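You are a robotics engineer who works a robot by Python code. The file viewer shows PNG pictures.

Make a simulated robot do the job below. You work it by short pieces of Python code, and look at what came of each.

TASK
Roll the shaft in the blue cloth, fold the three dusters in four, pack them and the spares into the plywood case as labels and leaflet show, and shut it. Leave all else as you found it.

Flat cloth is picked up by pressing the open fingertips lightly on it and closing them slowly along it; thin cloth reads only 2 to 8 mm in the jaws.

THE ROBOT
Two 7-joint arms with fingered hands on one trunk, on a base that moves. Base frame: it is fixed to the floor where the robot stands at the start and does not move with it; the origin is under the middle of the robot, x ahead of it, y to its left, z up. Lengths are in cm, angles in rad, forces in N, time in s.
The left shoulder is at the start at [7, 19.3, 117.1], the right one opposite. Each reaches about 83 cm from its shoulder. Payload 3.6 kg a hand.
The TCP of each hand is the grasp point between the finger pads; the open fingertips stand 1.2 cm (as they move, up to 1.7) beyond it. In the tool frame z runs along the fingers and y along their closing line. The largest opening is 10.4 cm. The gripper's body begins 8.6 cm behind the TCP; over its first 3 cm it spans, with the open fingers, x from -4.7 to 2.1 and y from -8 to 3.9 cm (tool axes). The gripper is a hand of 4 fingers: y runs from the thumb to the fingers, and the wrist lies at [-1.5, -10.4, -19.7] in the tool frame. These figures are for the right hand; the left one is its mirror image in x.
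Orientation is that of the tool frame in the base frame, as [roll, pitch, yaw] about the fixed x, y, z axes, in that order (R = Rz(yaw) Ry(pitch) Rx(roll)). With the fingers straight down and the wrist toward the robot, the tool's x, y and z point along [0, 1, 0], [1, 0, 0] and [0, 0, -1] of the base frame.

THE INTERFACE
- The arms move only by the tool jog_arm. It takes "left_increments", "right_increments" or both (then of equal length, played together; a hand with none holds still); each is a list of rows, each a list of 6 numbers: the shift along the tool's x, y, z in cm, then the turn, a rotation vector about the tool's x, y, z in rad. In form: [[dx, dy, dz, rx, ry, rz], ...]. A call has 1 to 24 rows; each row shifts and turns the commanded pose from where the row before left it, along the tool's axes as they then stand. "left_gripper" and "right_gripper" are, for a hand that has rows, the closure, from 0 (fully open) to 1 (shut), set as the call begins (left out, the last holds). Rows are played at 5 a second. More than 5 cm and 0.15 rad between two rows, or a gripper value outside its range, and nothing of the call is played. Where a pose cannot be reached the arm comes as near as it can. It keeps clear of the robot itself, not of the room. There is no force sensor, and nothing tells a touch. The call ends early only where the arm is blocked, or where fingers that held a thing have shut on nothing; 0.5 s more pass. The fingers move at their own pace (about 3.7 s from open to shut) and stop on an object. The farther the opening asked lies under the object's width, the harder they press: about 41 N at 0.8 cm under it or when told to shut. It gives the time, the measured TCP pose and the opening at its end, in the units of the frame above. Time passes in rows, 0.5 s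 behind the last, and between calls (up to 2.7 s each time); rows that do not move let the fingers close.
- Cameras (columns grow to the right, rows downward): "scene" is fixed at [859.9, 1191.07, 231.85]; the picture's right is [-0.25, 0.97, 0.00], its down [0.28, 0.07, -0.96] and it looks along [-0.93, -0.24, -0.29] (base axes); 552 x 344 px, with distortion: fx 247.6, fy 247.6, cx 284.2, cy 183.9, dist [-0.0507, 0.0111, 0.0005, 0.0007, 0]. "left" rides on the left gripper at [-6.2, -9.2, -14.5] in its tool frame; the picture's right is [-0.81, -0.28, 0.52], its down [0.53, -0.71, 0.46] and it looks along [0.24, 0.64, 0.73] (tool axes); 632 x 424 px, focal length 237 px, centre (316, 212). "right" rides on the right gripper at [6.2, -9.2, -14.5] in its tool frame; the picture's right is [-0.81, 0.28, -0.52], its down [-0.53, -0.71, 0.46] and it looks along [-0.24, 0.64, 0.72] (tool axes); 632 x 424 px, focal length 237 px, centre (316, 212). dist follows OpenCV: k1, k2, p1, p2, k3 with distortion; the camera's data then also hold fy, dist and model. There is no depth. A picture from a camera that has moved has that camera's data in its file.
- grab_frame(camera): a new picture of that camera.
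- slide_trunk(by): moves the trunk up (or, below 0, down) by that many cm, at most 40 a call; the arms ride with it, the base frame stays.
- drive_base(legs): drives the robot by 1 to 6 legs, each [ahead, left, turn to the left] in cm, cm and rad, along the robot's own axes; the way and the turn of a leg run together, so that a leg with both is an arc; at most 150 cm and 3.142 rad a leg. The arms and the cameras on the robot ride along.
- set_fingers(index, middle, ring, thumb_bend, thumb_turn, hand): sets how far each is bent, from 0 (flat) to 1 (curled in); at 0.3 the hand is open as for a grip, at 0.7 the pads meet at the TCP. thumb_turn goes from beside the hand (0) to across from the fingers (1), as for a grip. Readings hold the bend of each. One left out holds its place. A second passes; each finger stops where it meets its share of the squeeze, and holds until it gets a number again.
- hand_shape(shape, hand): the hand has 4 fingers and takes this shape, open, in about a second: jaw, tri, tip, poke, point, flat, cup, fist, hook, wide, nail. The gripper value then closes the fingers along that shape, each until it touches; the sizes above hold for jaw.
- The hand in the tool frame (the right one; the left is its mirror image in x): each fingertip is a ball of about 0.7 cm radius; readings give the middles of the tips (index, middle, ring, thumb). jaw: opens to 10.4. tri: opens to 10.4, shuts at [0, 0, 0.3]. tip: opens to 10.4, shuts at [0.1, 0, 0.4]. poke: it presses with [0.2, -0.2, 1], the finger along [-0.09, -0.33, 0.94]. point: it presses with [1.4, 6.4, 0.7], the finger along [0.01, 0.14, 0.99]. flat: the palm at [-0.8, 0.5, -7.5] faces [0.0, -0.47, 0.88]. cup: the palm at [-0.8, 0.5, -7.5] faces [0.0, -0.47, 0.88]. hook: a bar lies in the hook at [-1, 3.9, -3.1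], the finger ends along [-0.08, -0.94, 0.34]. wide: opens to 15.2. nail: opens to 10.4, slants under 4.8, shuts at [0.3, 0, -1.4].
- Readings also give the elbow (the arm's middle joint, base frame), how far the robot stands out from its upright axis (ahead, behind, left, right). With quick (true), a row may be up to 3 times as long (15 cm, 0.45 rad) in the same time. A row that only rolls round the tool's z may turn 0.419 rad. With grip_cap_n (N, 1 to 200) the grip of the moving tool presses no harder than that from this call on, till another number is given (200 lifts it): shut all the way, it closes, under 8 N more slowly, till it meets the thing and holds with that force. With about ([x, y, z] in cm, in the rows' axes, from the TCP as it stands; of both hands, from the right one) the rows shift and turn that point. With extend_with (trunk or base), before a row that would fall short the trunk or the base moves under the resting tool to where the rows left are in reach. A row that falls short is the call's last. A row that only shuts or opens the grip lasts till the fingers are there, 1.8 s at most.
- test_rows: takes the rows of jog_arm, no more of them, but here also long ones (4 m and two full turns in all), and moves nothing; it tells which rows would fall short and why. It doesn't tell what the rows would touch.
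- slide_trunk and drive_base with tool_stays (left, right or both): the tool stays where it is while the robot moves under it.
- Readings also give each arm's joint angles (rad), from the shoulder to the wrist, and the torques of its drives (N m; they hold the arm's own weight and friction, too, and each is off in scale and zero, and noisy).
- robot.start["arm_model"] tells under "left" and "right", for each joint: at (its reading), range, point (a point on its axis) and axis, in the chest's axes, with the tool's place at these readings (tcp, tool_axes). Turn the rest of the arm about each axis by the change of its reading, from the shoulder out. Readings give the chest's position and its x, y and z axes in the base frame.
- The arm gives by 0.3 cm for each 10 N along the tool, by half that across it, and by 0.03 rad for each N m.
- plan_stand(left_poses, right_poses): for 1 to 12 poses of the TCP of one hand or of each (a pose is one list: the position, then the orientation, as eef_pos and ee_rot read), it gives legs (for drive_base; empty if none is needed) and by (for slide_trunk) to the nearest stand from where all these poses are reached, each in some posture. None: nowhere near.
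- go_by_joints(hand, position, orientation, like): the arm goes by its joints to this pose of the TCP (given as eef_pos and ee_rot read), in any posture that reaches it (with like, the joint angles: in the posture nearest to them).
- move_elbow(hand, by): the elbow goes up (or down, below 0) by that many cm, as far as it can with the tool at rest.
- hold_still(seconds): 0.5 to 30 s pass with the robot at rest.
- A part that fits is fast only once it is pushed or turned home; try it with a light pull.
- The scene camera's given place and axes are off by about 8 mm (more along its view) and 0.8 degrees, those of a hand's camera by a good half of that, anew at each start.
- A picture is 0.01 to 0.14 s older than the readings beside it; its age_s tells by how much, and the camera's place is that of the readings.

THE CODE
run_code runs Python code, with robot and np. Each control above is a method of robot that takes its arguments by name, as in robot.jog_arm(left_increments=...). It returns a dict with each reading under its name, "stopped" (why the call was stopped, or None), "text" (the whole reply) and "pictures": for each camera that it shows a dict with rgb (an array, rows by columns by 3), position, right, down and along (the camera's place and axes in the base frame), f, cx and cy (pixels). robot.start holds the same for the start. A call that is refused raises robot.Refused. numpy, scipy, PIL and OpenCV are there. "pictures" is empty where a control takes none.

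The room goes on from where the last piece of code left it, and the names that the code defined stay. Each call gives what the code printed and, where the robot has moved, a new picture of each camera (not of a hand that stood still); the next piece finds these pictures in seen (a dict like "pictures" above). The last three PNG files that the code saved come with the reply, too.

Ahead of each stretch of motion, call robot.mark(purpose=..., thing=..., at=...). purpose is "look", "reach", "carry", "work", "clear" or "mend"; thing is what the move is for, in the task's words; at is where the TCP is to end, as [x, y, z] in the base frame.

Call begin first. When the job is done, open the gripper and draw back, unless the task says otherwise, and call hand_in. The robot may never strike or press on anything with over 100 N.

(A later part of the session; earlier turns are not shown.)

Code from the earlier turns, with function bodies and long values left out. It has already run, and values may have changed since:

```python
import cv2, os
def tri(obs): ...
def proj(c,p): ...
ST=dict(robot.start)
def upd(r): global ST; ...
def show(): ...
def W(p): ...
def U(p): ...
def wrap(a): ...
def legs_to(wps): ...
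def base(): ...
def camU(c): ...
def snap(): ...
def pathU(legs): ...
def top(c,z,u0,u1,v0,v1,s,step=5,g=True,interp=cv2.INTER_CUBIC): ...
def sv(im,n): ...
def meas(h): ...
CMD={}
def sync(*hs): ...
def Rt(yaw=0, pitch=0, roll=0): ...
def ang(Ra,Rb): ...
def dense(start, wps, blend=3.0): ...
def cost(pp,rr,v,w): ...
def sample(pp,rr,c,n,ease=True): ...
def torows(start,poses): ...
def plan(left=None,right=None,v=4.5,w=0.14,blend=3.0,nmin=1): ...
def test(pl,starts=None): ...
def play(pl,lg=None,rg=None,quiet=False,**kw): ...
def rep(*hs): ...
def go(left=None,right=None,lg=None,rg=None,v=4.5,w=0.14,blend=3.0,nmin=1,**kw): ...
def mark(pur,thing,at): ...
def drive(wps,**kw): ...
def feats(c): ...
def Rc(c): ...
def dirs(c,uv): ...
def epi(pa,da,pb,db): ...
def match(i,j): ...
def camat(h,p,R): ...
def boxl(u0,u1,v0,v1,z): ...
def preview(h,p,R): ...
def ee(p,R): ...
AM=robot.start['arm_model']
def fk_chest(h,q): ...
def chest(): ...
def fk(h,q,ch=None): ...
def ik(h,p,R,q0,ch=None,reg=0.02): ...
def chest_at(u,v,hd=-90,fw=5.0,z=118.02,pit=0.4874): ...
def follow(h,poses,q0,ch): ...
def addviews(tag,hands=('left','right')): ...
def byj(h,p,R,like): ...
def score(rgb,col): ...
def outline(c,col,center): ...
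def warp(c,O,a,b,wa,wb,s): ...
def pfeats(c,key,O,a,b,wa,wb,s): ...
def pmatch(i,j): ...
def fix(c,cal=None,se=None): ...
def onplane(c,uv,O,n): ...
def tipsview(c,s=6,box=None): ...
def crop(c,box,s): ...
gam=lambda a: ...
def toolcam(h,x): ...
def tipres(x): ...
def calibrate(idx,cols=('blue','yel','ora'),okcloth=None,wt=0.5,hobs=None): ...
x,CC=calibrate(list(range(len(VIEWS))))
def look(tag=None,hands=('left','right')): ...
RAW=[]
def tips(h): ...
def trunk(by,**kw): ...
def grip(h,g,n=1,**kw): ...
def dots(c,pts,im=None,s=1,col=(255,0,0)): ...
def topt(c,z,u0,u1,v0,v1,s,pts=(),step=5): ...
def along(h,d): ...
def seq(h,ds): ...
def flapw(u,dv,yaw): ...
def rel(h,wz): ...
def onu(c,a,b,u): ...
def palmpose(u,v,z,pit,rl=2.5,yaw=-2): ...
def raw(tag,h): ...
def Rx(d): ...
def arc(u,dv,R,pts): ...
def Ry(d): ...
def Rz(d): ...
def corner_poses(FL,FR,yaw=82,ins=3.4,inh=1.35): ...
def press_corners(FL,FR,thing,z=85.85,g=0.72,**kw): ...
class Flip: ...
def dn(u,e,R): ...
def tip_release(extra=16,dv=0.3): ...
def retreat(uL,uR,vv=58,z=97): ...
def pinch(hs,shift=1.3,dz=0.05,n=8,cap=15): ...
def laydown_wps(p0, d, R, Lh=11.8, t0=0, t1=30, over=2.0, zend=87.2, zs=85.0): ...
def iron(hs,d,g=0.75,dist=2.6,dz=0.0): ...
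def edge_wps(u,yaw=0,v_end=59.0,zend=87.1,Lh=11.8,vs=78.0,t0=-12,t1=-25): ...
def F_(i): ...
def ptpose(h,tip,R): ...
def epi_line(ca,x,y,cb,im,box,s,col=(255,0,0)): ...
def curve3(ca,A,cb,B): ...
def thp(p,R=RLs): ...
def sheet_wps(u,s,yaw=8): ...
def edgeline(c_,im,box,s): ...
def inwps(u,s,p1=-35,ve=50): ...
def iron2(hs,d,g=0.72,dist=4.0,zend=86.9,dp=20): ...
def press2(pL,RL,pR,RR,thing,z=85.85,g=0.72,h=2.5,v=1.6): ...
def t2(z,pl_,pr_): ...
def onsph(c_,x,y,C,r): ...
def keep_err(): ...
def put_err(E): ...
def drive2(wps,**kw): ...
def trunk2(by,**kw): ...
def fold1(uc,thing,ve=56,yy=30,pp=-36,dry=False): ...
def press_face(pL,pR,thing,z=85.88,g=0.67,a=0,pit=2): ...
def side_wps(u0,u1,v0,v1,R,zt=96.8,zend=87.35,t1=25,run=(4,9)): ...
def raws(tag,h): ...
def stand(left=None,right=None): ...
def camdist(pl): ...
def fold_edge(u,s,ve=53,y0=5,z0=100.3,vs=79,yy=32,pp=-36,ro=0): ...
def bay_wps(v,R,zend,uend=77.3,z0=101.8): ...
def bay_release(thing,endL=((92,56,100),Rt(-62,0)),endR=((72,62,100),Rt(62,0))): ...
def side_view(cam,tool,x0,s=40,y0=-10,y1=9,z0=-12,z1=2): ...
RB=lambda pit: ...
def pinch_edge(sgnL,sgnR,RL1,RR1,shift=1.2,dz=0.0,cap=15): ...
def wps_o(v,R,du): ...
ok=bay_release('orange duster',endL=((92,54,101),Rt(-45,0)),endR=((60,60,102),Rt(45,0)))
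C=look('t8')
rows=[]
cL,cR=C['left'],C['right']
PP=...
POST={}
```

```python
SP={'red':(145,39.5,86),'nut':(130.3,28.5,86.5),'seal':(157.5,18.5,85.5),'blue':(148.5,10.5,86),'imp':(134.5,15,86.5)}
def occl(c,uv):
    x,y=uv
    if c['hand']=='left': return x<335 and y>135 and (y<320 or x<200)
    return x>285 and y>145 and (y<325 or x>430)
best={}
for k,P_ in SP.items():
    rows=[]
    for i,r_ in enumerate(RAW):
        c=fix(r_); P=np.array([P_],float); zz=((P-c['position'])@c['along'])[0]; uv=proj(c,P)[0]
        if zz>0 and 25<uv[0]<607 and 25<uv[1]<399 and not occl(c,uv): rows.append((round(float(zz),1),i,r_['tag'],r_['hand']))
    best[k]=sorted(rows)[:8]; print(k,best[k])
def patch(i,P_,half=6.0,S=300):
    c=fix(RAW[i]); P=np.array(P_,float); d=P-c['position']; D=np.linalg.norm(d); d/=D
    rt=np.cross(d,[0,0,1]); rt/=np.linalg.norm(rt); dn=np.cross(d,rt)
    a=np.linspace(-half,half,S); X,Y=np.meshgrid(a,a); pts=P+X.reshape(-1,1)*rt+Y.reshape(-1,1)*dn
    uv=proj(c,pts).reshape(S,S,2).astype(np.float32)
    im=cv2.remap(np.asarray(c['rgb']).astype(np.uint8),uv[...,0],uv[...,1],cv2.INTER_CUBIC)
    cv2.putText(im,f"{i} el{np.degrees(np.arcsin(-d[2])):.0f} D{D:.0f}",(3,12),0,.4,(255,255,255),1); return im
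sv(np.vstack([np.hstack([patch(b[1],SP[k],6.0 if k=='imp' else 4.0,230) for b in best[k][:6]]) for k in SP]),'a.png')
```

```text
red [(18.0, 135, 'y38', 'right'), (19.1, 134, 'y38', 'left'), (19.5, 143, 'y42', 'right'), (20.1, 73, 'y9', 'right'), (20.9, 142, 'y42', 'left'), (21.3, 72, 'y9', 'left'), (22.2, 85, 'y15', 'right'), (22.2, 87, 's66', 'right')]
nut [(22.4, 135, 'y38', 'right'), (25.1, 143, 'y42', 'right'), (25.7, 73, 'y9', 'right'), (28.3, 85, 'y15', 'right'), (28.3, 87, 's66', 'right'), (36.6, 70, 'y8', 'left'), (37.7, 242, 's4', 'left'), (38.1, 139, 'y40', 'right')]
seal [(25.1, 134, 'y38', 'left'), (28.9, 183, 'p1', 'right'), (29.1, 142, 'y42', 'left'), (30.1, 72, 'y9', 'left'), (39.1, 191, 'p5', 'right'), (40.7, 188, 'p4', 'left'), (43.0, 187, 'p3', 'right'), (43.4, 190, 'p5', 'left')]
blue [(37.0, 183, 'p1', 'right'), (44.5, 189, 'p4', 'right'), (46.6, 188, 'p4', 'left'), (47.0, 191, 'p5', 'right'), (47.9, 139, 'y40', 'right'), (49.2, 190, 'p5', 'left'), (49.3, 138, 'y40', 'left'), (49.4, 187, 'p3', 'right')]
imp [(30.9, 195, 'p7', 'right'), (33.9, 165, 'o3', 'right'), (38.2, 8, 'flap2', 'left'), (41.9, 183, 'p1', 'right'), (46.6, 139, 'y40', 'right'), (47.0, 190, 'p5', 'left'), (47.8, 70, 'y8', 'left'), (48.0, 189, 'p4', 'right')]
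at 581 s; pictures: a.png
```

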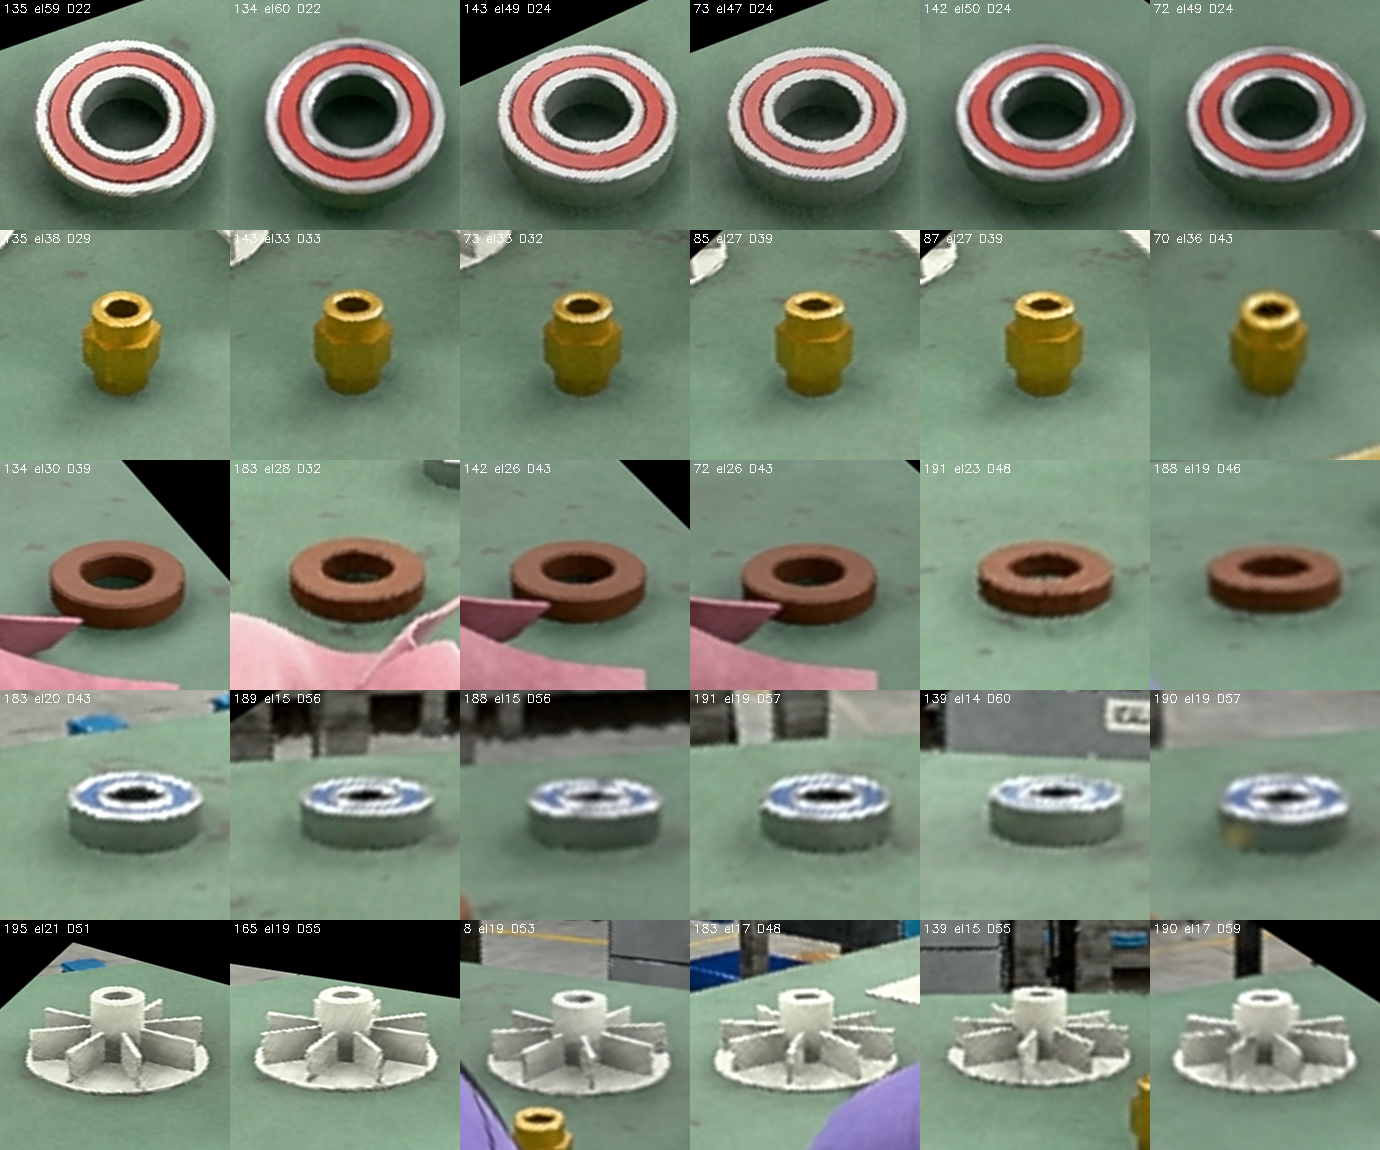

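```python
def patch_ray(i,P_,half,S,x,y):
    c=fix(RAW[i]); P=np.array(P_,float); d=P-c['position']; d/=np.linalg.norm(d)
    rt=np.cross(d,[0,0,1]); rt/=np.linalg.norm(rt); dn=np.cross(d,rt)
    q=P+(-half+2*half*x/(S-1))*rt+(-half+2*half*y/(S-1))*dn
    uv=proj(c,q[None])[0]; return (c,uv[0],uv[1])
M={'red':[(135,125,115),(134,124,114),(143,127,116),(73,127,116),(142,125,111),(72,125,111)],
   'nut':[(135,122,78),(143,123,74),(73,122,75),(85,124,74),(87,124,74),(70,119,80)],
   'seal':[(134,117,111),(183,127,108),(142,118,109),(72,119,111),(191,125,107),(188,124,107)],
   'blue':[(183,135,104),(189,137,106),(188,135,107),(191,136,103),(139,136,102),(190,133,107)],
   'imp':[(195,117,76),(165,116,76),(8,112,78),(183,115,76),(139,120,73),(190,110,77)]}
TOPC={}
for k,v_ in M.items():
    TOPC[k],e=tri([patch_ray(i,SP[k],6.0 if k=='imp' else 4.0,230,x,y) for i,x,y in v_]); print(k,TOPC[k],e)
for yaw,pit in ((0,0),(25,0),(0,15),(60,0)):
    print(yaw,pit,stand(right=[((148,10.5,86.2),Rt(yaw,pit))]))
```

```text
red [144.62  39.37  85.97] [0.05, 0.11, 0.05, 0.04, 0.04, 0.04]
nut [130.03  28.54  88.03] [0.02, 0.07, 0.04, 0.06, 0.06, 0.14]
seal [157.22  18.94  85.92] [0.03, 0.01, 0.03, 0.05, 0.06, 0.04]
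blue [147.75  10.58  86.31] [0.05, 0.05, 0.08, 0.07, 0.18, 0.13]
imp [134.46  15.    88.59] [0.1, 0.05, 0.19, 0.02, 0.28, 0.27]
0 0 legs: [[30.0, 67.5, 0.0], [0.0, 0.0, 0.262]]
by: 0.0
25 0 legs: [[30.0, 67.5, 0.0], [0.0, 0.0, 0.262]]
by: 0.0
0 15 legs: [[30.0, 60.0, 0.0], [0.0, 0.0, 0.262]]
by: 0.0
60 0 legs: [[30.0, 60.0, 0.0], [0.0, 0.0, 0.262]]
by: 0.0
at 581 s; pictures: scene
```

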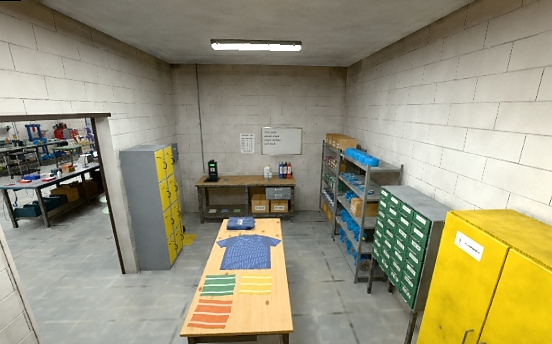

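```python
bu,bv,_=base()
for yaw,pit,rol in ((20,0,0),(20,15,0),(70,0,0)):
    for d in (66,72,78,84):
        t=test({'right':[(np.array([bu-12,bv-d,86.2]),Rt(yaw,pit,rol))]}).split('\n')[0]
        print(yaw,pit,rol,d,t[:330])
print(AM['right']['point'] if 'point' in AM['right'] else AM['right'].keys())
print(fk('right',ST['right_joint angles'])[2].round(1), chest())
```

```text
20 0 0 66 every row is in reach
20 0 0 72 right hand would fall short: row 1 (row 1: the arm is stretched; short by 0.5 cm and 0.0 rad; the last pose is in reach with the trunk moved by -10.0 cm; with extend_with the robot looks for a place from which the rows are in reach)
20 0 0 78 right hand would fall short: row 1 (row 1: the arm is stretched; short by 7.1 cm and 0.087 rad; the last pose is in reach with the trunk moved by -15.0 cm; with extend_with the robot looks for a place from which the rows are in reach)
20 0 0 84 right hand would fall short: row 1 (row 1: the arm is stretched; short by 13.6 cm and 0.122 rad; no clear posture reaches the last pose from here; it does with the base 10.0 cm ahead and 0.0 to the left and the trunk moved by -30.0; with extend_with the robot looks for a place from which the rows are in reach)
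20 15 0 66 every row is in reach
20 15 0 72 every row is in reach
20 15 0 78 right hand would fall short: row 1 (row 1: the arm is stretched; short by 3.7 cm and 0.052 rad; the last pose is in reach with the trunk moved by -5.0 cm; with extend_with the robot looks for a place from which the rows are in reach)
20 15 0 84 right hand would fall short: row 1 (row 1: the arm is stretched; short by 10.7 cm and 0.122 rad; the last pose is in reach with the trunk moved by -25.0 cm; with extend_with the robot looks for a place from which the rows are in reach)
70 0 0 66 right hand would fall short: row 1 (row 1: the arm is stretched; short by 1.6 cm and 0.017 rad; the last pose is in reach with the trunk moved by -15.0 cm; with extend_with the robot looks for a place from which the rows are in reach)
70 0 0 72 right hand would fall short: row 1 (row 1: the arm is stretched; short by 7.5 cm and 0.087 rad; the last pose is in reach with the trunk moved by -25.0 cm; with extend_with the robot looks for a place from which the rows are in reach)
70 0 0 78 right hand would fall short: row 1 (row 1: the arm is stretched; short by 13.3 cm and 0.14 rad; no clear posture reaches the last pose from here; it does with the base 10.0 cm ahead and 0.0 to the left and the trunk moved by -30.0; with extend_with the robot looks for a place from which the rows are in reach)
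70 0 0 84 right hand would fall short: row 1 (row 1: the arm is stretched; short by 19.0 cm and 0.175 rad; no clear posture reaches the last pose from here; it does with the base 20.0 cm ahead and 0.0 to the left and the trunk moved by -15.0; with extend_with the robot looks for a place from which the rows are in reach)
[[2.0, -12.46, 0.0], [2.0, -19.26, 0.0], [5.7, -22.99, 7.75], [14.37, -29.05, 27.07], [14.39, -20.19, 30.94], [12.08, -0.9, 33.43], [17.06, -0.9, 31.1]]
[[ 75.6  98.7 124.7]
 [ 68.8  98.8 124.7]
 [ 59.6  97.6 123. ]
 [ 38.6  92.1 119.3]
 [ 41.2  82.8 120. ]
 [ 51.9  66.5 122.2]
 [ 54.2  64.1 117.8]] (array([ 88.01589299, 100.59540935, 125.35      ]), array([[-0.00218155,  1.00000041, -0.00075318],
       [-0.93947362, -0.00239899, -0.34251552],
       [-0.3425    ,  0.        ,  0.9395    ]]))
at 581 s; pictures: scene
```

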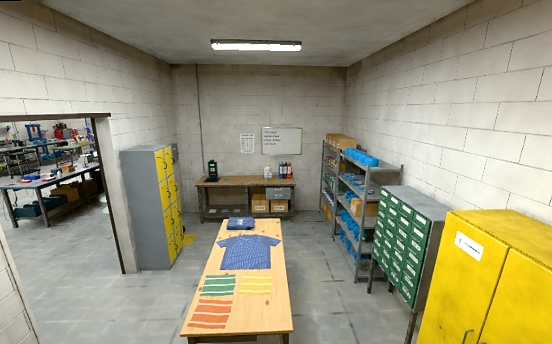

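```python
mark('reach','blue bearing',(147.75,10.6,86.3))
r=trunk2(-20,tool_stays='both'); print(r['text']); print(chest())
C=look('u1'); sv(C['left']['rgb'],'a.png'); sv(C['right']['rgb'],'b.png')
```

```text
trunk [-27.3, 26.3] [ 88.   96.  105.7]
left at [ 91.96  53.89 101.35] err [-0.01 -0.08  0.27] rot err [ 0.003 -0.003  0.005] w 2.82 q [ 2.25  0.67 -1.07  1.95  1.49 -1.49  0.51] elb [124.  68. 107.]
right at [ 60.24  60.03 102.62] err [0.22 0.02 0.51] rot err [-0.005  0.002 -0.005] w 2.9 q [ 1.73  1.23 -0.36  2.01  1.79 -1.69 -0.01] elb [ 40.  83. 102.]
clock: 584.3
left_eef_pos: [69.41, 80.89, 101.35]
left_ee_rot: [-3.136, -0.002, -0.45]
left_width: 2.82
left_shape: jaw
left_bend: [0.59, 0.6, 0.59, 0.59, 1.0]
left_fingertips: [[-0.56, 2.08, 0.41], [1.05, 2.11, 0.38], [2.79, 2.1, 0.04], [0.03, -2.21, 0.22]]
left_joint angles: [2.246, 0.667, -1.073, 1.948, 1.494, -1.489, 0.508]
left_joint torques: [13.12, -0.59, 6.99, -0.68, -0.38, 0.67, 0.04]
left_elbow: [95.4, 105.1, 107.41]
right_eef_pos: [37.42, 76.37, 102.62]
right_ee_rot: [3.14, 0.005, 1.114]
right_width: 2.9
right_shape: jaw
right_bend: [0.6, 0.6, 0.6, 0.59, 1.0]
right_fingertips: [[0.6, 2.11, 0.41], [-1.07, 2.14, 0.44], [-2.79, 2.07, 0.12], [-0.07, -2.17, 0.25]]
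right_joint angles: [1.731, 1.227, -0.356, 2.009, 1.794, -1.688, -0.01]
right_joint torques: [8.07, 4.71, 4.42, -1.0, 0.27, 0.68, -0.12]
right_elbow: [10.5, 91.4, 101.9]
trunk travel left (down, up): [-27.3, 26.3]
robot x, y, heading: [49.19, 126.57, -1.239]
stands out: [56.0, 29.0, 44.0, 56.0]
chest position: [51.95, 119.44, 105.71]
chest axes: [[0.2631, -0.7699, -0.5815], [0.9463, 0.3234, 0.0], [0.188, -0.5502, 0.8136]]
(array([ 88.00555037,  96.01947305, 105.71      ]), array([[-0.00188898,  1.00003297, -0.00137011],
       [-0.81361173, -0.00230444, -0.58143113],
       [-0.5815    ,  0.        ,  0.8136    ]]))
at 584 s; pictures: scene, a.png, b.png
```

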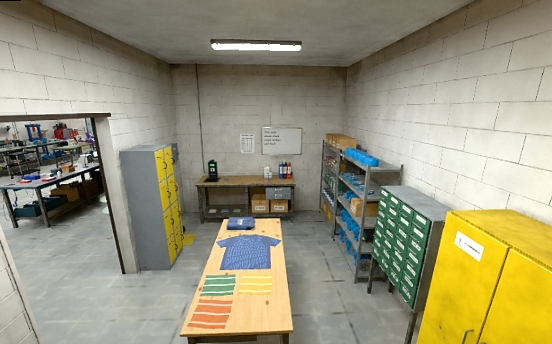

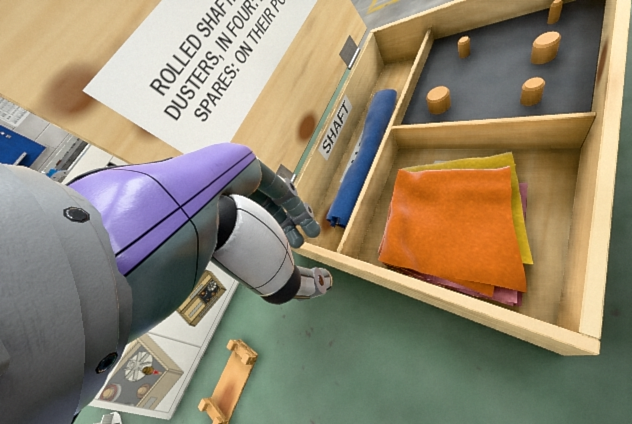

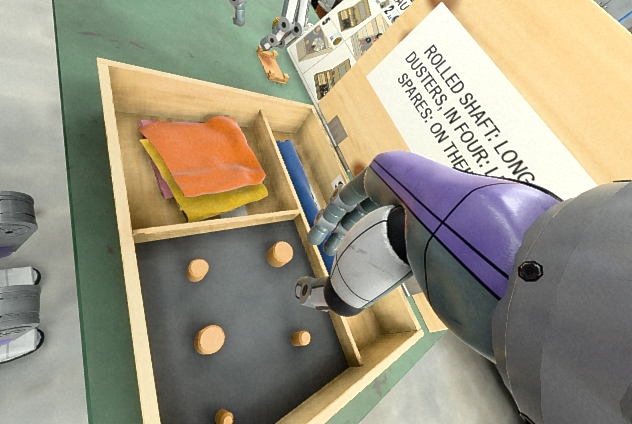

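```python
bu,bv,_=base(); print(bu,bv)
def probe(h,pts):
    return test({h:[(np.array(p,float),R) for p,R in pts]}).split('\n')[0][:260]
for du in (13,19):
  for d in (78,80,82):
    print('L blue',du,d,probe('left',[((bu+du,bv-d+8,96),Rt(-15,0)),((bu+du,bv-d,91),Rt(-10,0)),((bu+du,bv-d,86.2),Rt(-10,0))]))
for h,yaw,du,d in (('right',45,10,51),('right',30,6,51),('right',20,-3,51)):
    q,e=ik(h,np.array([bu+du,bv-d,86.3]),Rt(yaw,0),ST[h+'_joint angles']); print(h,yaw,du,d,q.round(2),round(e,2),fk(h,q)[2][3].round(1))
print(np.array(AM['right']['range']).round(2).tolist(),np.array(AM['left']['range']).round(2).tolist())
```

```text
87.7 103.7
L blue 13 78 every row is in reach
L blue 13 80 left hand would fall short: row 2, 3 (row 2: the arm is stretched; short by 1.0 cm and 0.0 rad; the last pose is in reach with the trunk moved by -5.0 cm; with extend_with the robot looks for a place from which the rows are in reach)
L blue 13 82 left hand would fall short: row 2, 3 (row 2: the arm is stretched; short by 3.6 cm and 0.035 rad; no clear posture reaches the last pose from here; it does with the base 10.0 cm ahead and 0.0 to the left; it does with the tool turned by [-0.297, -0.419, 0.0] r
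L blue 19 78 every row is in reach
L blue 19 80 left hand would fall short: row 2, 3 (row 2: the arm is stretched; short by 0.9 cm and 0.0 rad; the last pose is in reach with the trunk moved by -5.0 cm; with extend_with the robot looks for a place from which the rows are in reach)
L blue 19 82 left hand would fall short: row 2, 3 (row 2: the arm is stretched; short by 3.6 cm and 0.035 rad; no clear posture reaches the last pose from here; it does with the base 10.0 cm ahead and 0.0 to the left; it does with the tool turned by [-0.297, -0.419, 0.0] r
right 45 10 51 [ 1.75  0.21 -1.02  1.84  0.86 -1.54  0.54] 0.0 [64.4 65.8 92.7]
right 30 6 51 [ 1.72  0.28 -1.    1.96  0.75 -1.68  0.77] 0.0 [62.4 66.4 92.1]
right 20 -3 51 [ 1.65  0.5  -0.89  2.13  0.77 -1.74  0.84] 0.0 [55.8 69.1 91.3]
[[-1.15, 2.97], [-0.4, 2.57], [-2.57, 2.57], [0.03, 2.51], [-2.86, 2.86], [-2.01, 2.01], [-3.0, 3.0]] [[-1.15, 2.97], [-0.4, 2.57], [-2.57, 2.57], [0.03, 2.51], [-2.86, 2.86], [-2.01, 2.01], [-3.0, 3.0]]
at 584 s; pictures: scene
```

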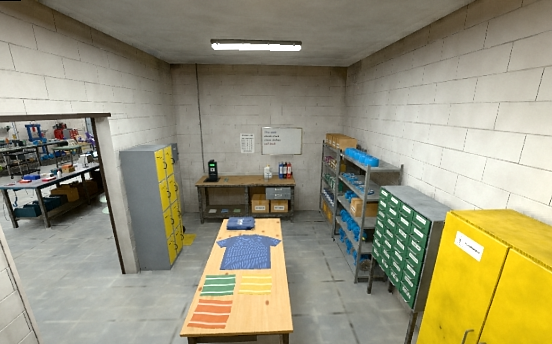

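```python
pl=plan(right=[((74,58,103),Rt(45,0))],v=4.0); print(test(pl)[:60])
play(pl)
upd(robot.hand_shape(shape='tri',hand='left')); upd(robot.hand_shape(shape='tri',hand='right'))
t0=ST['clock']
r=drive2([(138,91,-90)]); print(ST['clock']-t0)
C=look('u2'); sv(C['left']['rgb'],'a.png'); sv(C['right']['rgb'],'b.png')
```

```text
every row is in reach
right fingertips at the last pose, as 
right at [ 74.2   57.86 103.3 ] err [ 0.2  -0.14  0.3 ] rot err [-0.002  0.008 -0.012] w 2.9 q [ 1.99  0.81 -0.61  2.08  1.56 -1.77  0.39] elb [ 47.  72. 102.]
base [138.   90.8 -90.5]
left at [141.86  41.05 101.22] err [-0.   -0.11  0.18] rot err [ 0.004 -0.001  0.005] w 9.68 q [ 2.24  0.67 -1.08  1.95  1.49 -1.49  0.51] elb [174.  55. 107.]
right at [124.15  45.13 103.28] err [ 0.23 -0.16  0.31] rot err [-0.004  0.006 -0.012] w 10.28 q [ 1.99  0.81 -0.61  2.08  1.56 -1.77  0.39] elb [ 97.  59. 102.]
5.100000000000023
at 594 s; pictures: scene, right, left, a.png, b.png
```

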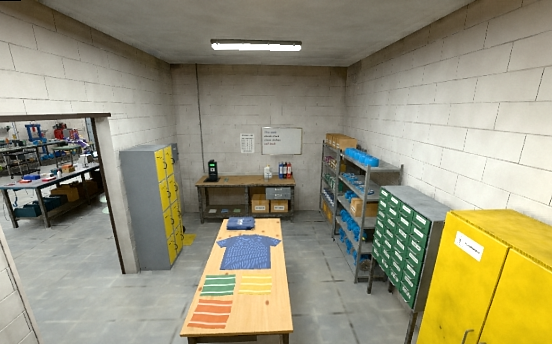

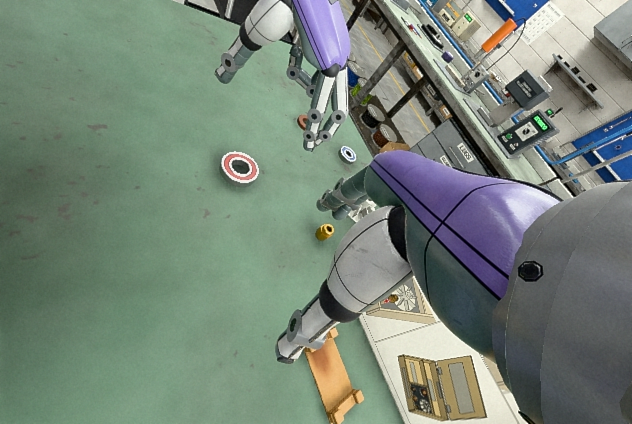

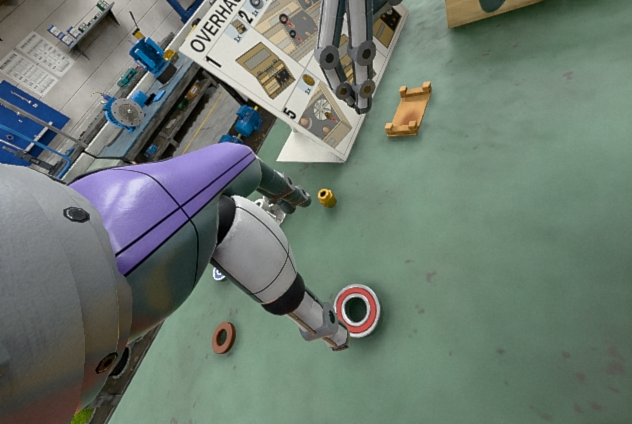

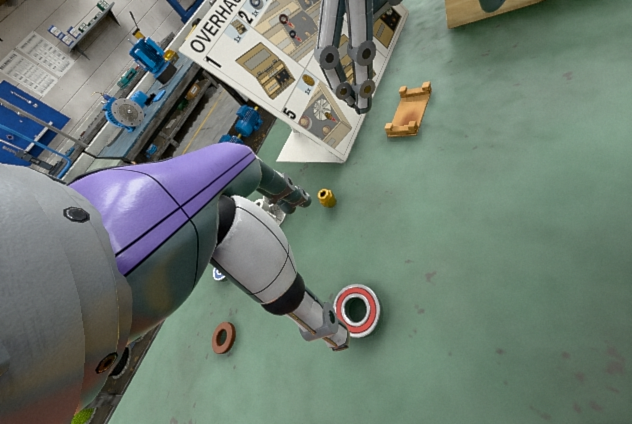

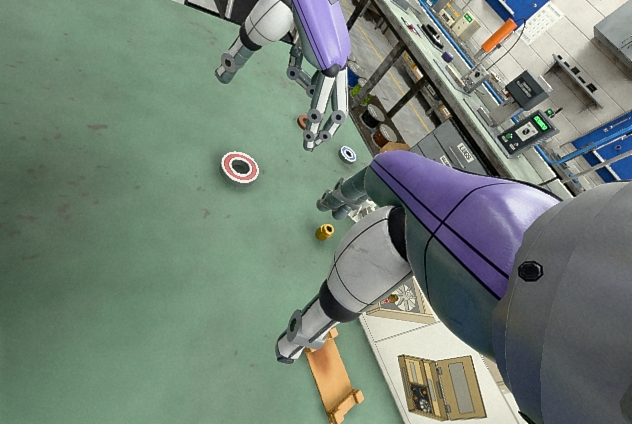

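```python
sv(np.hstack([crop(C['left'],(325,275,390,345),9),crop(C['right'],(208,133,273,203),9)]),'c.png')
t0=ST['clock']; r=drive2([(138,87.7,-90)]); print(ST['clock']-t0)
pl=plan(left=[((146,20,98),Rt(-22,0)),((147.75,10.9,91.5),Rt(-15,0))],v=4.0); t=test(pl); print(t[:300])
if t.startswith('every'):
    play(pl,lg=0.38); print(ST['left_fingertips'])
    C=look('u3'); sv(C['left']['rgb'],'a.png'); sv(C['right']['rgb'],'b.png')
```

```text
base [138.4  87.6 -90. ]
left at [142.38  38.19 101.28] err [-0.   -0.11  0.18] rot err [ 0.004 -0.001  0.005] w 9.68 q [ 2.24  0.67 -1.08  1.95  1.49 -1.49  0.51] elb [175.  53. 107.]
right at [124.63  42.09 103.32] err [ 0.23 -0.15  0.31] rot err [-0.004  0.006 -0.012] w 10.28 q [ 1.99  0.81 -0.61  2.08  1.56 -1.76  0.39] elb [ 98.  56. 102.]
4.5
every row is in reach
left fingertips at the last pose, as now bent (base frame): [[135.9, 52.7, 91.1], [137.7, 52.6, 91.1], [138.8, 59.3, 97.0], [135.9, 64.3, 91.5]]
left at [147.84  10.82  91.57] err [ 0.09 -0.08  0.07] rot err [0.007 0.003 0.002] w 6.34 q [ 2.21  0.18 -1.21  0.62  1.18 -1.16  0.16] elb [161.  47. 106.]
[[-0.88, 3.99, 0.41], [0.92, 3.86, 0.42], [2.54, -0.72, -5.5], [0.0, -4.04, 0.32]]
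at 600 s; pictures: scene, right, left, c.png, a.png, b.png
```

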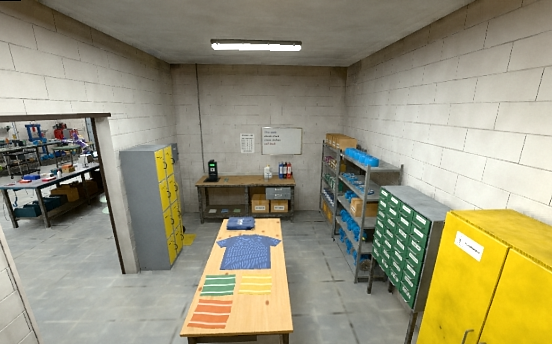

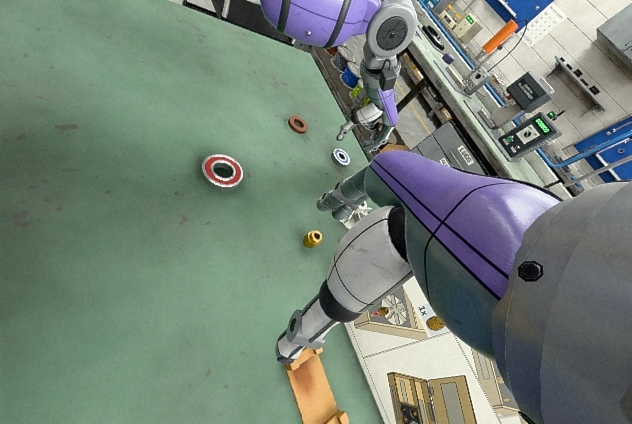

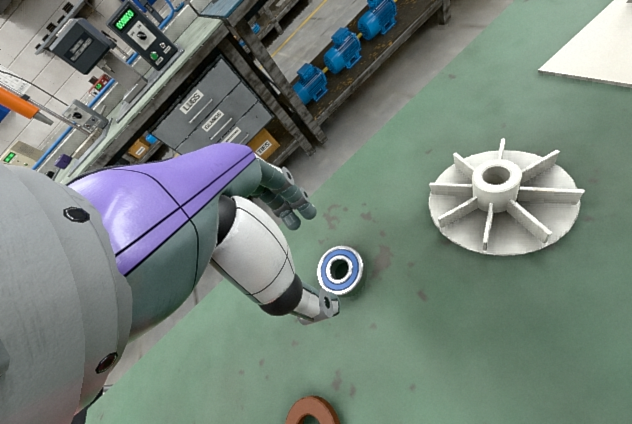

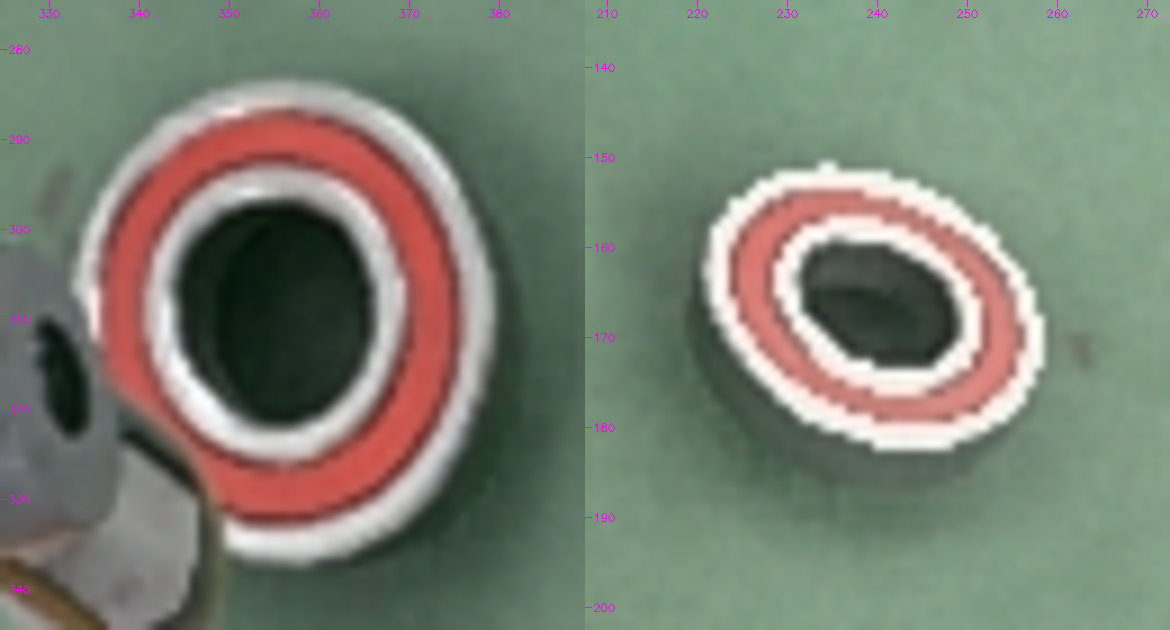

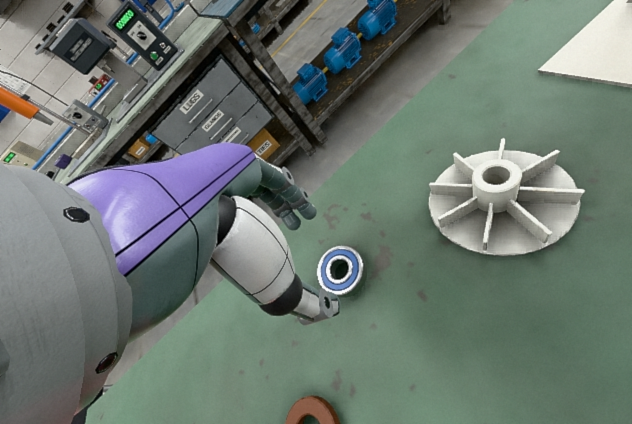

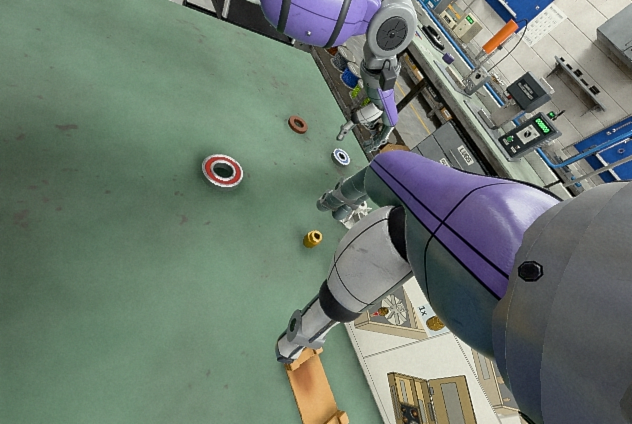

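```python
from scipy.optimize import minimize
from scipy.ndimage import map_coordinates, gaussian_filter
def ringfit(c,z,uv0,r0,r1,n=np.array([0,0,1.]),angs=None,search=0.6,clip=35.):
    img=np.asarray(c['rgb']).astype(float)
    th=np.radians(np.arange(0,360,6) if angs is None else np.array(angs)); rs=np.arange(r0,r1,0.04)
    e1=np.cross([0,1,0],n); e1/=np.linalg.norm(e1); e2=np.cross(n,e1)
    off=(rs[:,None,None]*(np.cos(th)[None,:,None]*e1+np.sin(th)[None,:,None]*e2)).reshape(-1,3)
    def f(x):
        uv=proj(c,np.array([x[0],x[1],z])+off)
        S=np.stack([map_coordinates(img[...,k],[uv[:,1],uv[:,0]],order=1,mode='nearest') for k in range(3)],-1).reshape(len(rs),len(th),3)
        d=np.linalg.norm(S-np.median(S,1,keepdims=True),axis=-1)
        return np.mean(np.sqrt(1+(np.minimum(d,3*clip)/clip)**2))
    g=[(f((uv0[0]+a,uv0[1]+b)),a,b) for a in np.arange(-search,search+.01,0.1) for b in np.arange(-search,search+.01,0.1)]
    _,a,b=min(g); x0=np.array([uv0[0]+a,uv0[1]+b])
    s=minimize(f,x0,method='Nelder-Mead',options=dict(initial_simplex=[x0,x0+[.05,0],x0+[0,.05]],xatol=.003,fatol=1e-5))
    return np.array([*s.x,z])
def zoom(c,P,half,circles=(),s=60,extra=()):
    im=top(c,P[2],P[0]-half,P[0]+half,P[1]-half,P[1]+half,s,g=False)
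    def cc(Q,r,col): cv2.circle(im,(int(round((P[0]+half-Q[0])*s*16)),int(round((Q[1]-P[1]+half)*s*16))),int(r*s*16),col,1,cv2.LINE_AA,4)
    for r in circles: cc(P,r,(0,255,255))
    for Q,r in extra: cc(Q,r,(255,0,255))
    cv2.drawMarker(im,(int(half*s),int(half*s)),(0,255,255),0,8,1); return im
def tri_pts(obs):
    return tri([(c,*proj(c,np.array([P]))[0]) for c,P in obs])
cL,cR=C['left'],C['right']
bL=ringfit(cL,86.4,(147.75,10.6),0.85,2.3); bR=ringfit(cR,86.4,(147.75,10.6),0.85,2.3); print(bL,bR,tri_pts([(cL,bL),(cR,bR)]))
rR=ringfit(cR,86.6,(144.6,39.8),1.3,3.05); print(rR)
c2L,c2R=raws('u2','left'),raws('u2','right'); r2L=ringfit(c2L,86.6,(144.6,39.8),1.3,3.05); r2R=ringfit(c2R,86.6,(144.6,39.8),1.3,3.05); print(r2L,r2R,tri_pts([(c2L,r2L),(c2R,r2R)]))
sv(np.hstack([zoom(cL,bL,3.5,(1.0,2.35),50),zoom(cR,bR,3.5,(1.0,2.35),50),zoom(cR,rR,3.5,(1.5,3.1),50),zoom(c2L,r2L,3.5,(1.5,3.1),50)]),'a.png')
```

```text
[147.78792468  10.54517876  86.4       ] [147.90661774  10.55377884  86.4       ] (array([147.81,  10.63,  86.49]), [0.05, 0.05])
[144.65687672  39.40455031  86.6       ]
[144.50586249  39.46730882  86.6       ] [144.66283646  39.37286873  86.6       ] (array([144.5 ,  39.53,  86.82]), [0.03, 0.03])
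at 600 s; pictures: a.png
```

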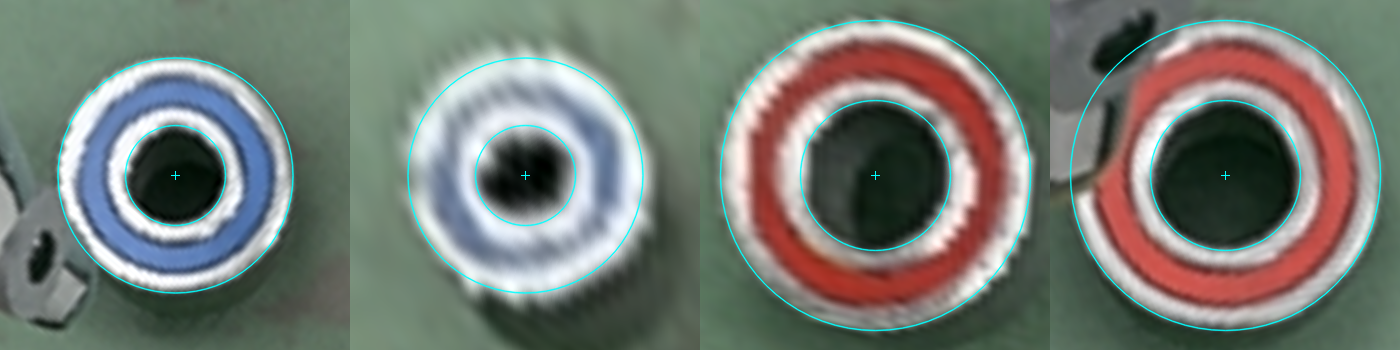

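```python
pl=plan(left=[((147.71,10.7,89.0),Rt(-15,0)),((147.71,10.7,86.3),Rt(-15,0))],v=1.8,blend=1.0); t=test(pl); print(t[:200])
if t.startswith('every'):
    play(pl,lg=0.42); print(tips('left').round(2))
    grip('left',1.0,n=1,grip_cap_n=10); print(tips('left').round(2))
    C=look('u4'); sv(crop(C['left'],(240,170,400,330),6),'a.png'); sv(crop(C['right'],(300,110,390,200),9),'b.png')
```

```text
every row is in reach
left fingertips at the last pose, as now bent (base frame): [[135.7, 54.1, 85.9], [137.5, 54.4, 85.9], [138.8, 59.1, 91.8], [136.0, 62.2, 86.1]]
left at [147.83  10.62  86.34] err [ 0.12 -0.08  0.04] rot err [0.004 0.002 0.003] w 5.92 q [ 2.11  0.2  -1.21  0.66  1.14 -1.08  0.18] elb [161.  48. 103.]
[[146.08   7.25  85.91]
 [147.72   6.78  85.92]
 [150.48  10.64  91.83]
 [148.77  14.3   86.01]]
left at [147.85  10.62  86.33] err [ 0.14 -0.08  0.03] rot err [0.004 0.002 0.003] w 3.98 q [ 2.11  0.2  -1.21  0.66  1.14 -1.08  0.18] elb [161.  48. 103.]
[[-0.95, 2.62, 0.42], [0.86, 2.6, 0.34], [2.52, -0.69, -6.08], [-0.03, -2.92, 0.28]] [0.55, 0.56, 0.99, 0.54, 1.0]
[[146.26   8.33  85.9 ]
 [148.02   7.89  85.98]
 [150.48  10.62  92.4 ]
 [148.57  13.45  86.06]]
at 603 s; pictures: scene, left, a.png, b.png
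```

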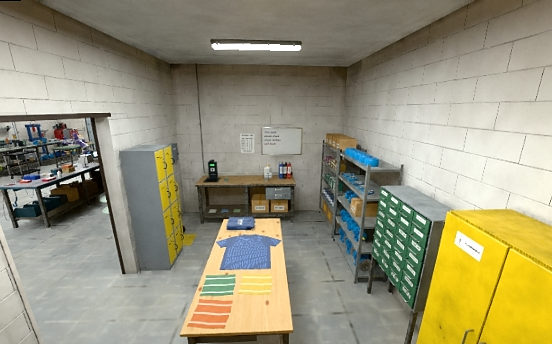

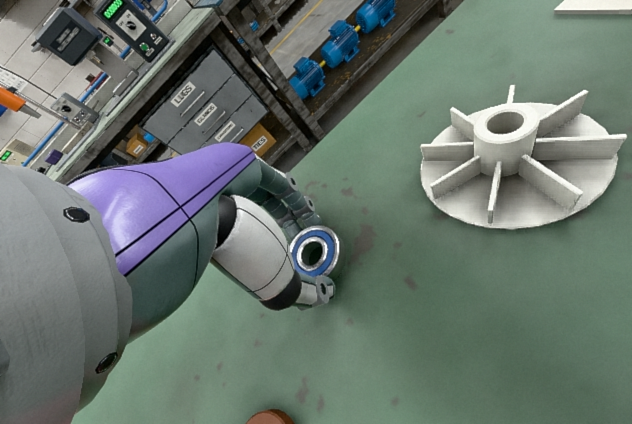

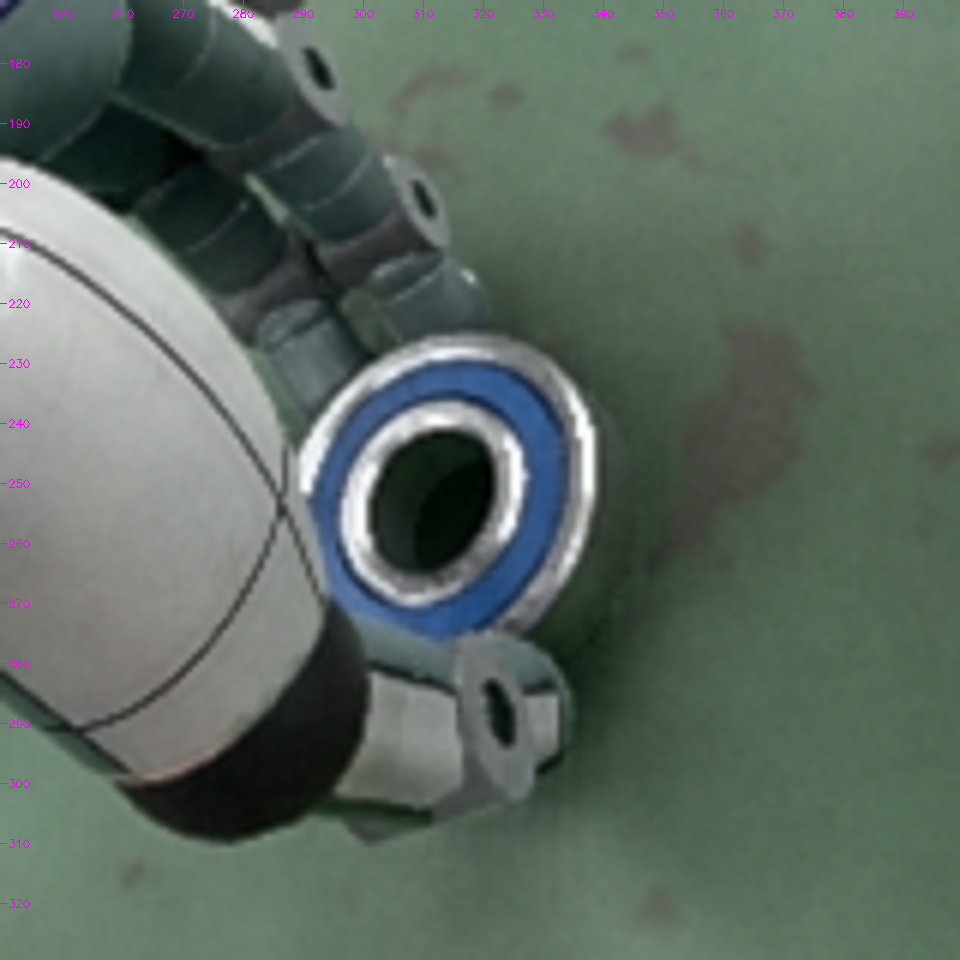

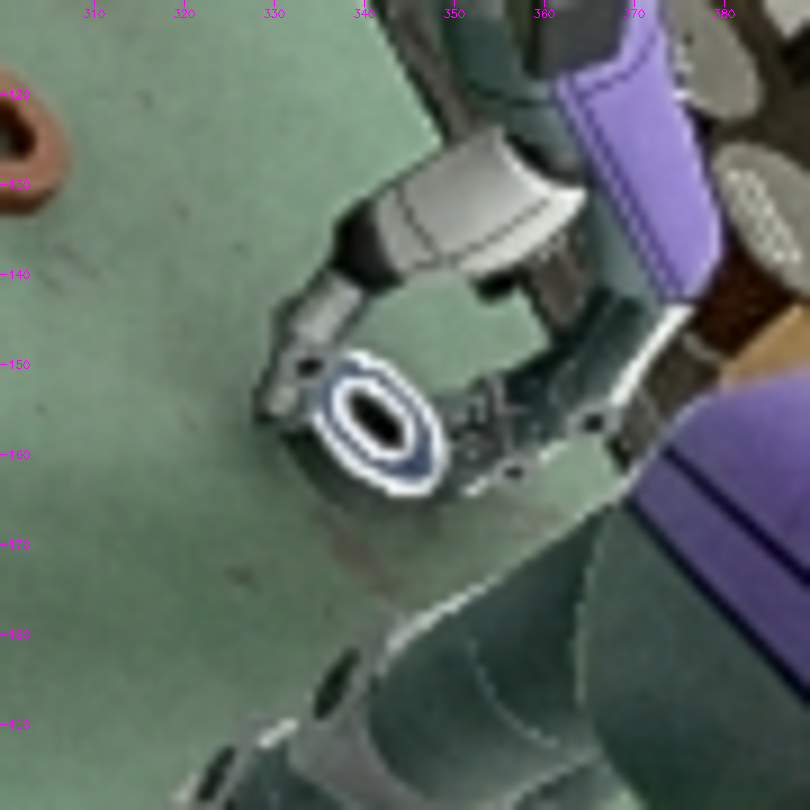

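```python
cL=C['left']; b0=ringfit(cL,86.4,(147.8,10.6),0.85,2.0); p,R=meas('left'); HB0=R.T@(b0-p); print(b0,HB0)
mark('carry','blue bearing',(65.1,65.25,90))
p,R=CMD['left']
play({'left':[(p+np.array([0,0,d]),R) for d in (0.3,1.0,2.2,3.8)]},quiet=True)
mark('reach','red bearing',(144.6,39.4,86.4))
pl=plan(left=[((149,16,96),Rt(-18,0)),((163,38,101),Rt(-32,0))],right=[((135,41,100),Rt(42,0)),((144.4,39.6,93),Rt(40,0))],v=3.5); t=test(pl); print(t[:300],camdist(pl))
if t.startswith('every'):
    play(pl,rg=0.24); print(ST['left_fingertips'],ST['right_fingertips'])
    C=look('u5'); sv(C['left']['rgb'],'a.png'); sv(C['right']['rgb'],'b.png')
```

```text
[147.75415344  10.78775024  86.4       ] [-0.13861811 -0.13476755 -0.06910073]
every row is in reach
left fingertips at the last pose, as now bent (base frame): [[140.3, 86.6, 100.8], [142.1, 86.2, 100.8], [144.3, 88.9, 107.7], [142.4, 91.7, 100.9]]
right fingertips at the last pose, as now bent (base frame): [[129.2, 81.8, 92.9], [128.5, 80.2, 92.8], [122.0, 82.3, 98.7], [118 20.59269721851467
left at [163.02  37.95 101.17] err [ 0.02 -0.05  0.17] rot err [0.002 0.001 0.011] w 3.89 q [ 2.17  1.2  -0.99  1.96  1.64 -1.47  0.23] elb [186.  65. 106.]
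right at [144.57  39.04  93.13] err [ 0.17 -0.56  0.13] rot err [-0.006  0.01  -0.014] w 7.98 q [ 1.95  0.31 -1.03  1.98  1.03 -1.65  0.75] elb [112.  49.  99.]
[[-0.95, 2.62, 0.42], [0.86, 2.6, 0.34], [2.49, -0.51, -6.54], [0.05, -2.82, 0.27]] [[0.83, 4.73, 0.43], [-0.92, 4.56, 0.43], [-2.47, -0.65, -5.44], [0.09, -4.74, 0.27]]
at 607 s; pictures: scene, right, left, a.png, b.png
```

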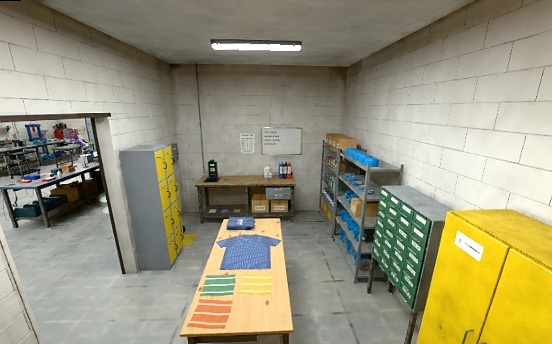

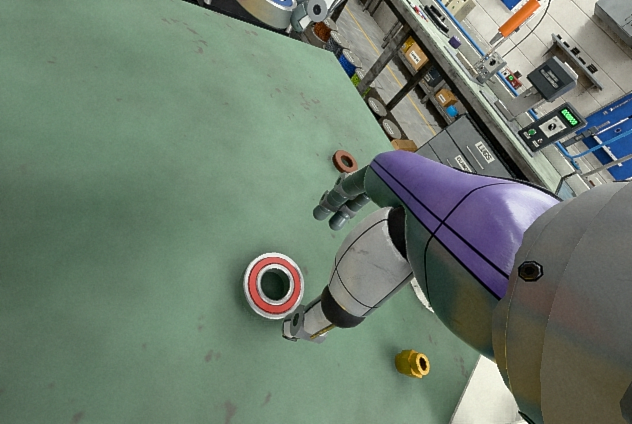

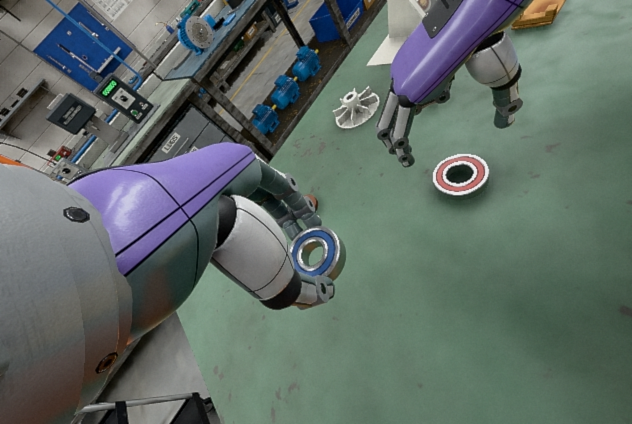

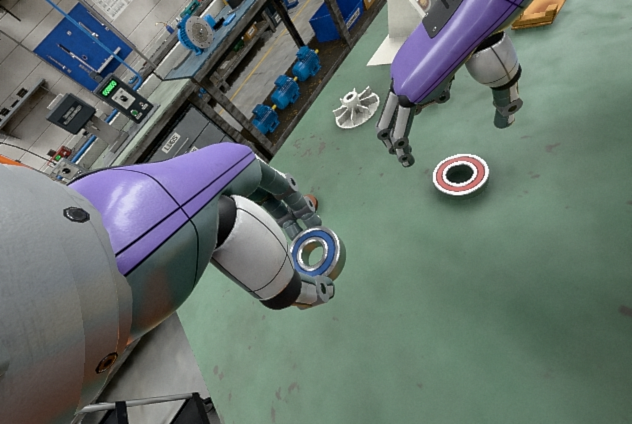

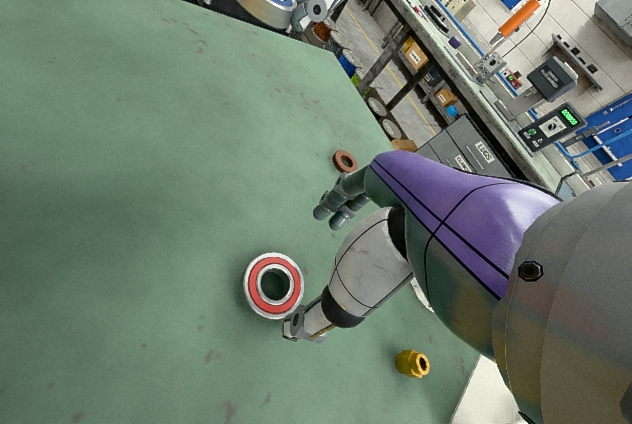

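```python
cL,cR=C['left'],C['right']
rR=ringfit(cR,86.6,(144.6,39.4),1.3,3.05); rL=ringfit(cL,86.6,(144.6,39.4),1.3,3.05); print(rR,rL,tri_pts([(cL,rL),(cR,rR)]))
def err(h): return meas(h)[0]-CMD[h][0]
tgt=np.array([rR[0],rR[1],86.5])-err('right'); print(tgt)
pl=plan(right=[(tgt+np.array([0,0,3.0]),Rt(40,0)),(tgt,Rt(40,0))],v=1.8,blend=1.0); t=test(pl); print(t[:200])
if t.startswith('every'):
    play(pl,rg=0.27); print(tips('right').round(2))
    grip('right',1.0,n=1,grip_cap_n=12); print(tips('right').round(2))
    C=look('u6'); sv(crop(C['right'],(230,170,390,330),6),'a.png'); sv(crop(C['left'],(400,100,530,230),7),'b.png')
```

```text
[144.62039926  39.45604535  86.6       ] [144.71005817  39.44836202  86.6       ] (array([144.63,  39.4 ,  86.48]), [0.01, 0.01])
[144.45379265  40.01533516  86.37      ]
every row is in reach
right fingertips at the last pose, as now bent (base frame): [[128.3, 82.7, 86.2], [127.3, 81.2, 86.2], [121.9, 82.7, 92.1], [119.8, 86.9, 86.3]]
right at [144.57  39.46  86.55] err [ 0.12 -0.55  0.18] rot err [-0.005  0.009 -0.013] w 7.7 q [ 1.81  0.35 -1.11  2.03  0.89 -1.56  0.76] elb [111.  50.  95.]
[[148.09  36.51  86.17]
 [146.72  35.41  86.12]
 [142.3   38.43  92.02]
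 [141.6   43.01  86.32]]
right at [144.55  39.44  86.56] err [ 0.1  -0.58  0.19] rot err [-0.005  0.009 -0.013] w 5.35 q [ 1.82  0.36 -1.11  2.03  0.89 -1.56  0.76] elb [111.  50.  95.]
[[0.87, 3.31, 0.43], [-0.84, 3.23, 0.37], [-2.52, -0.76, -5.96], [-0.01, -3.68, 0.35]] [0.5, 0.51, 0.98, 0.48, 1.0]
[[147.32  37.42  86.12]
 [145.95  36.4   86.19]
 [142.17  38.46  92.55]
 [142.21  42.28  86.22]]
at 610 s; pictures: scene, right, a.png, b.png
```

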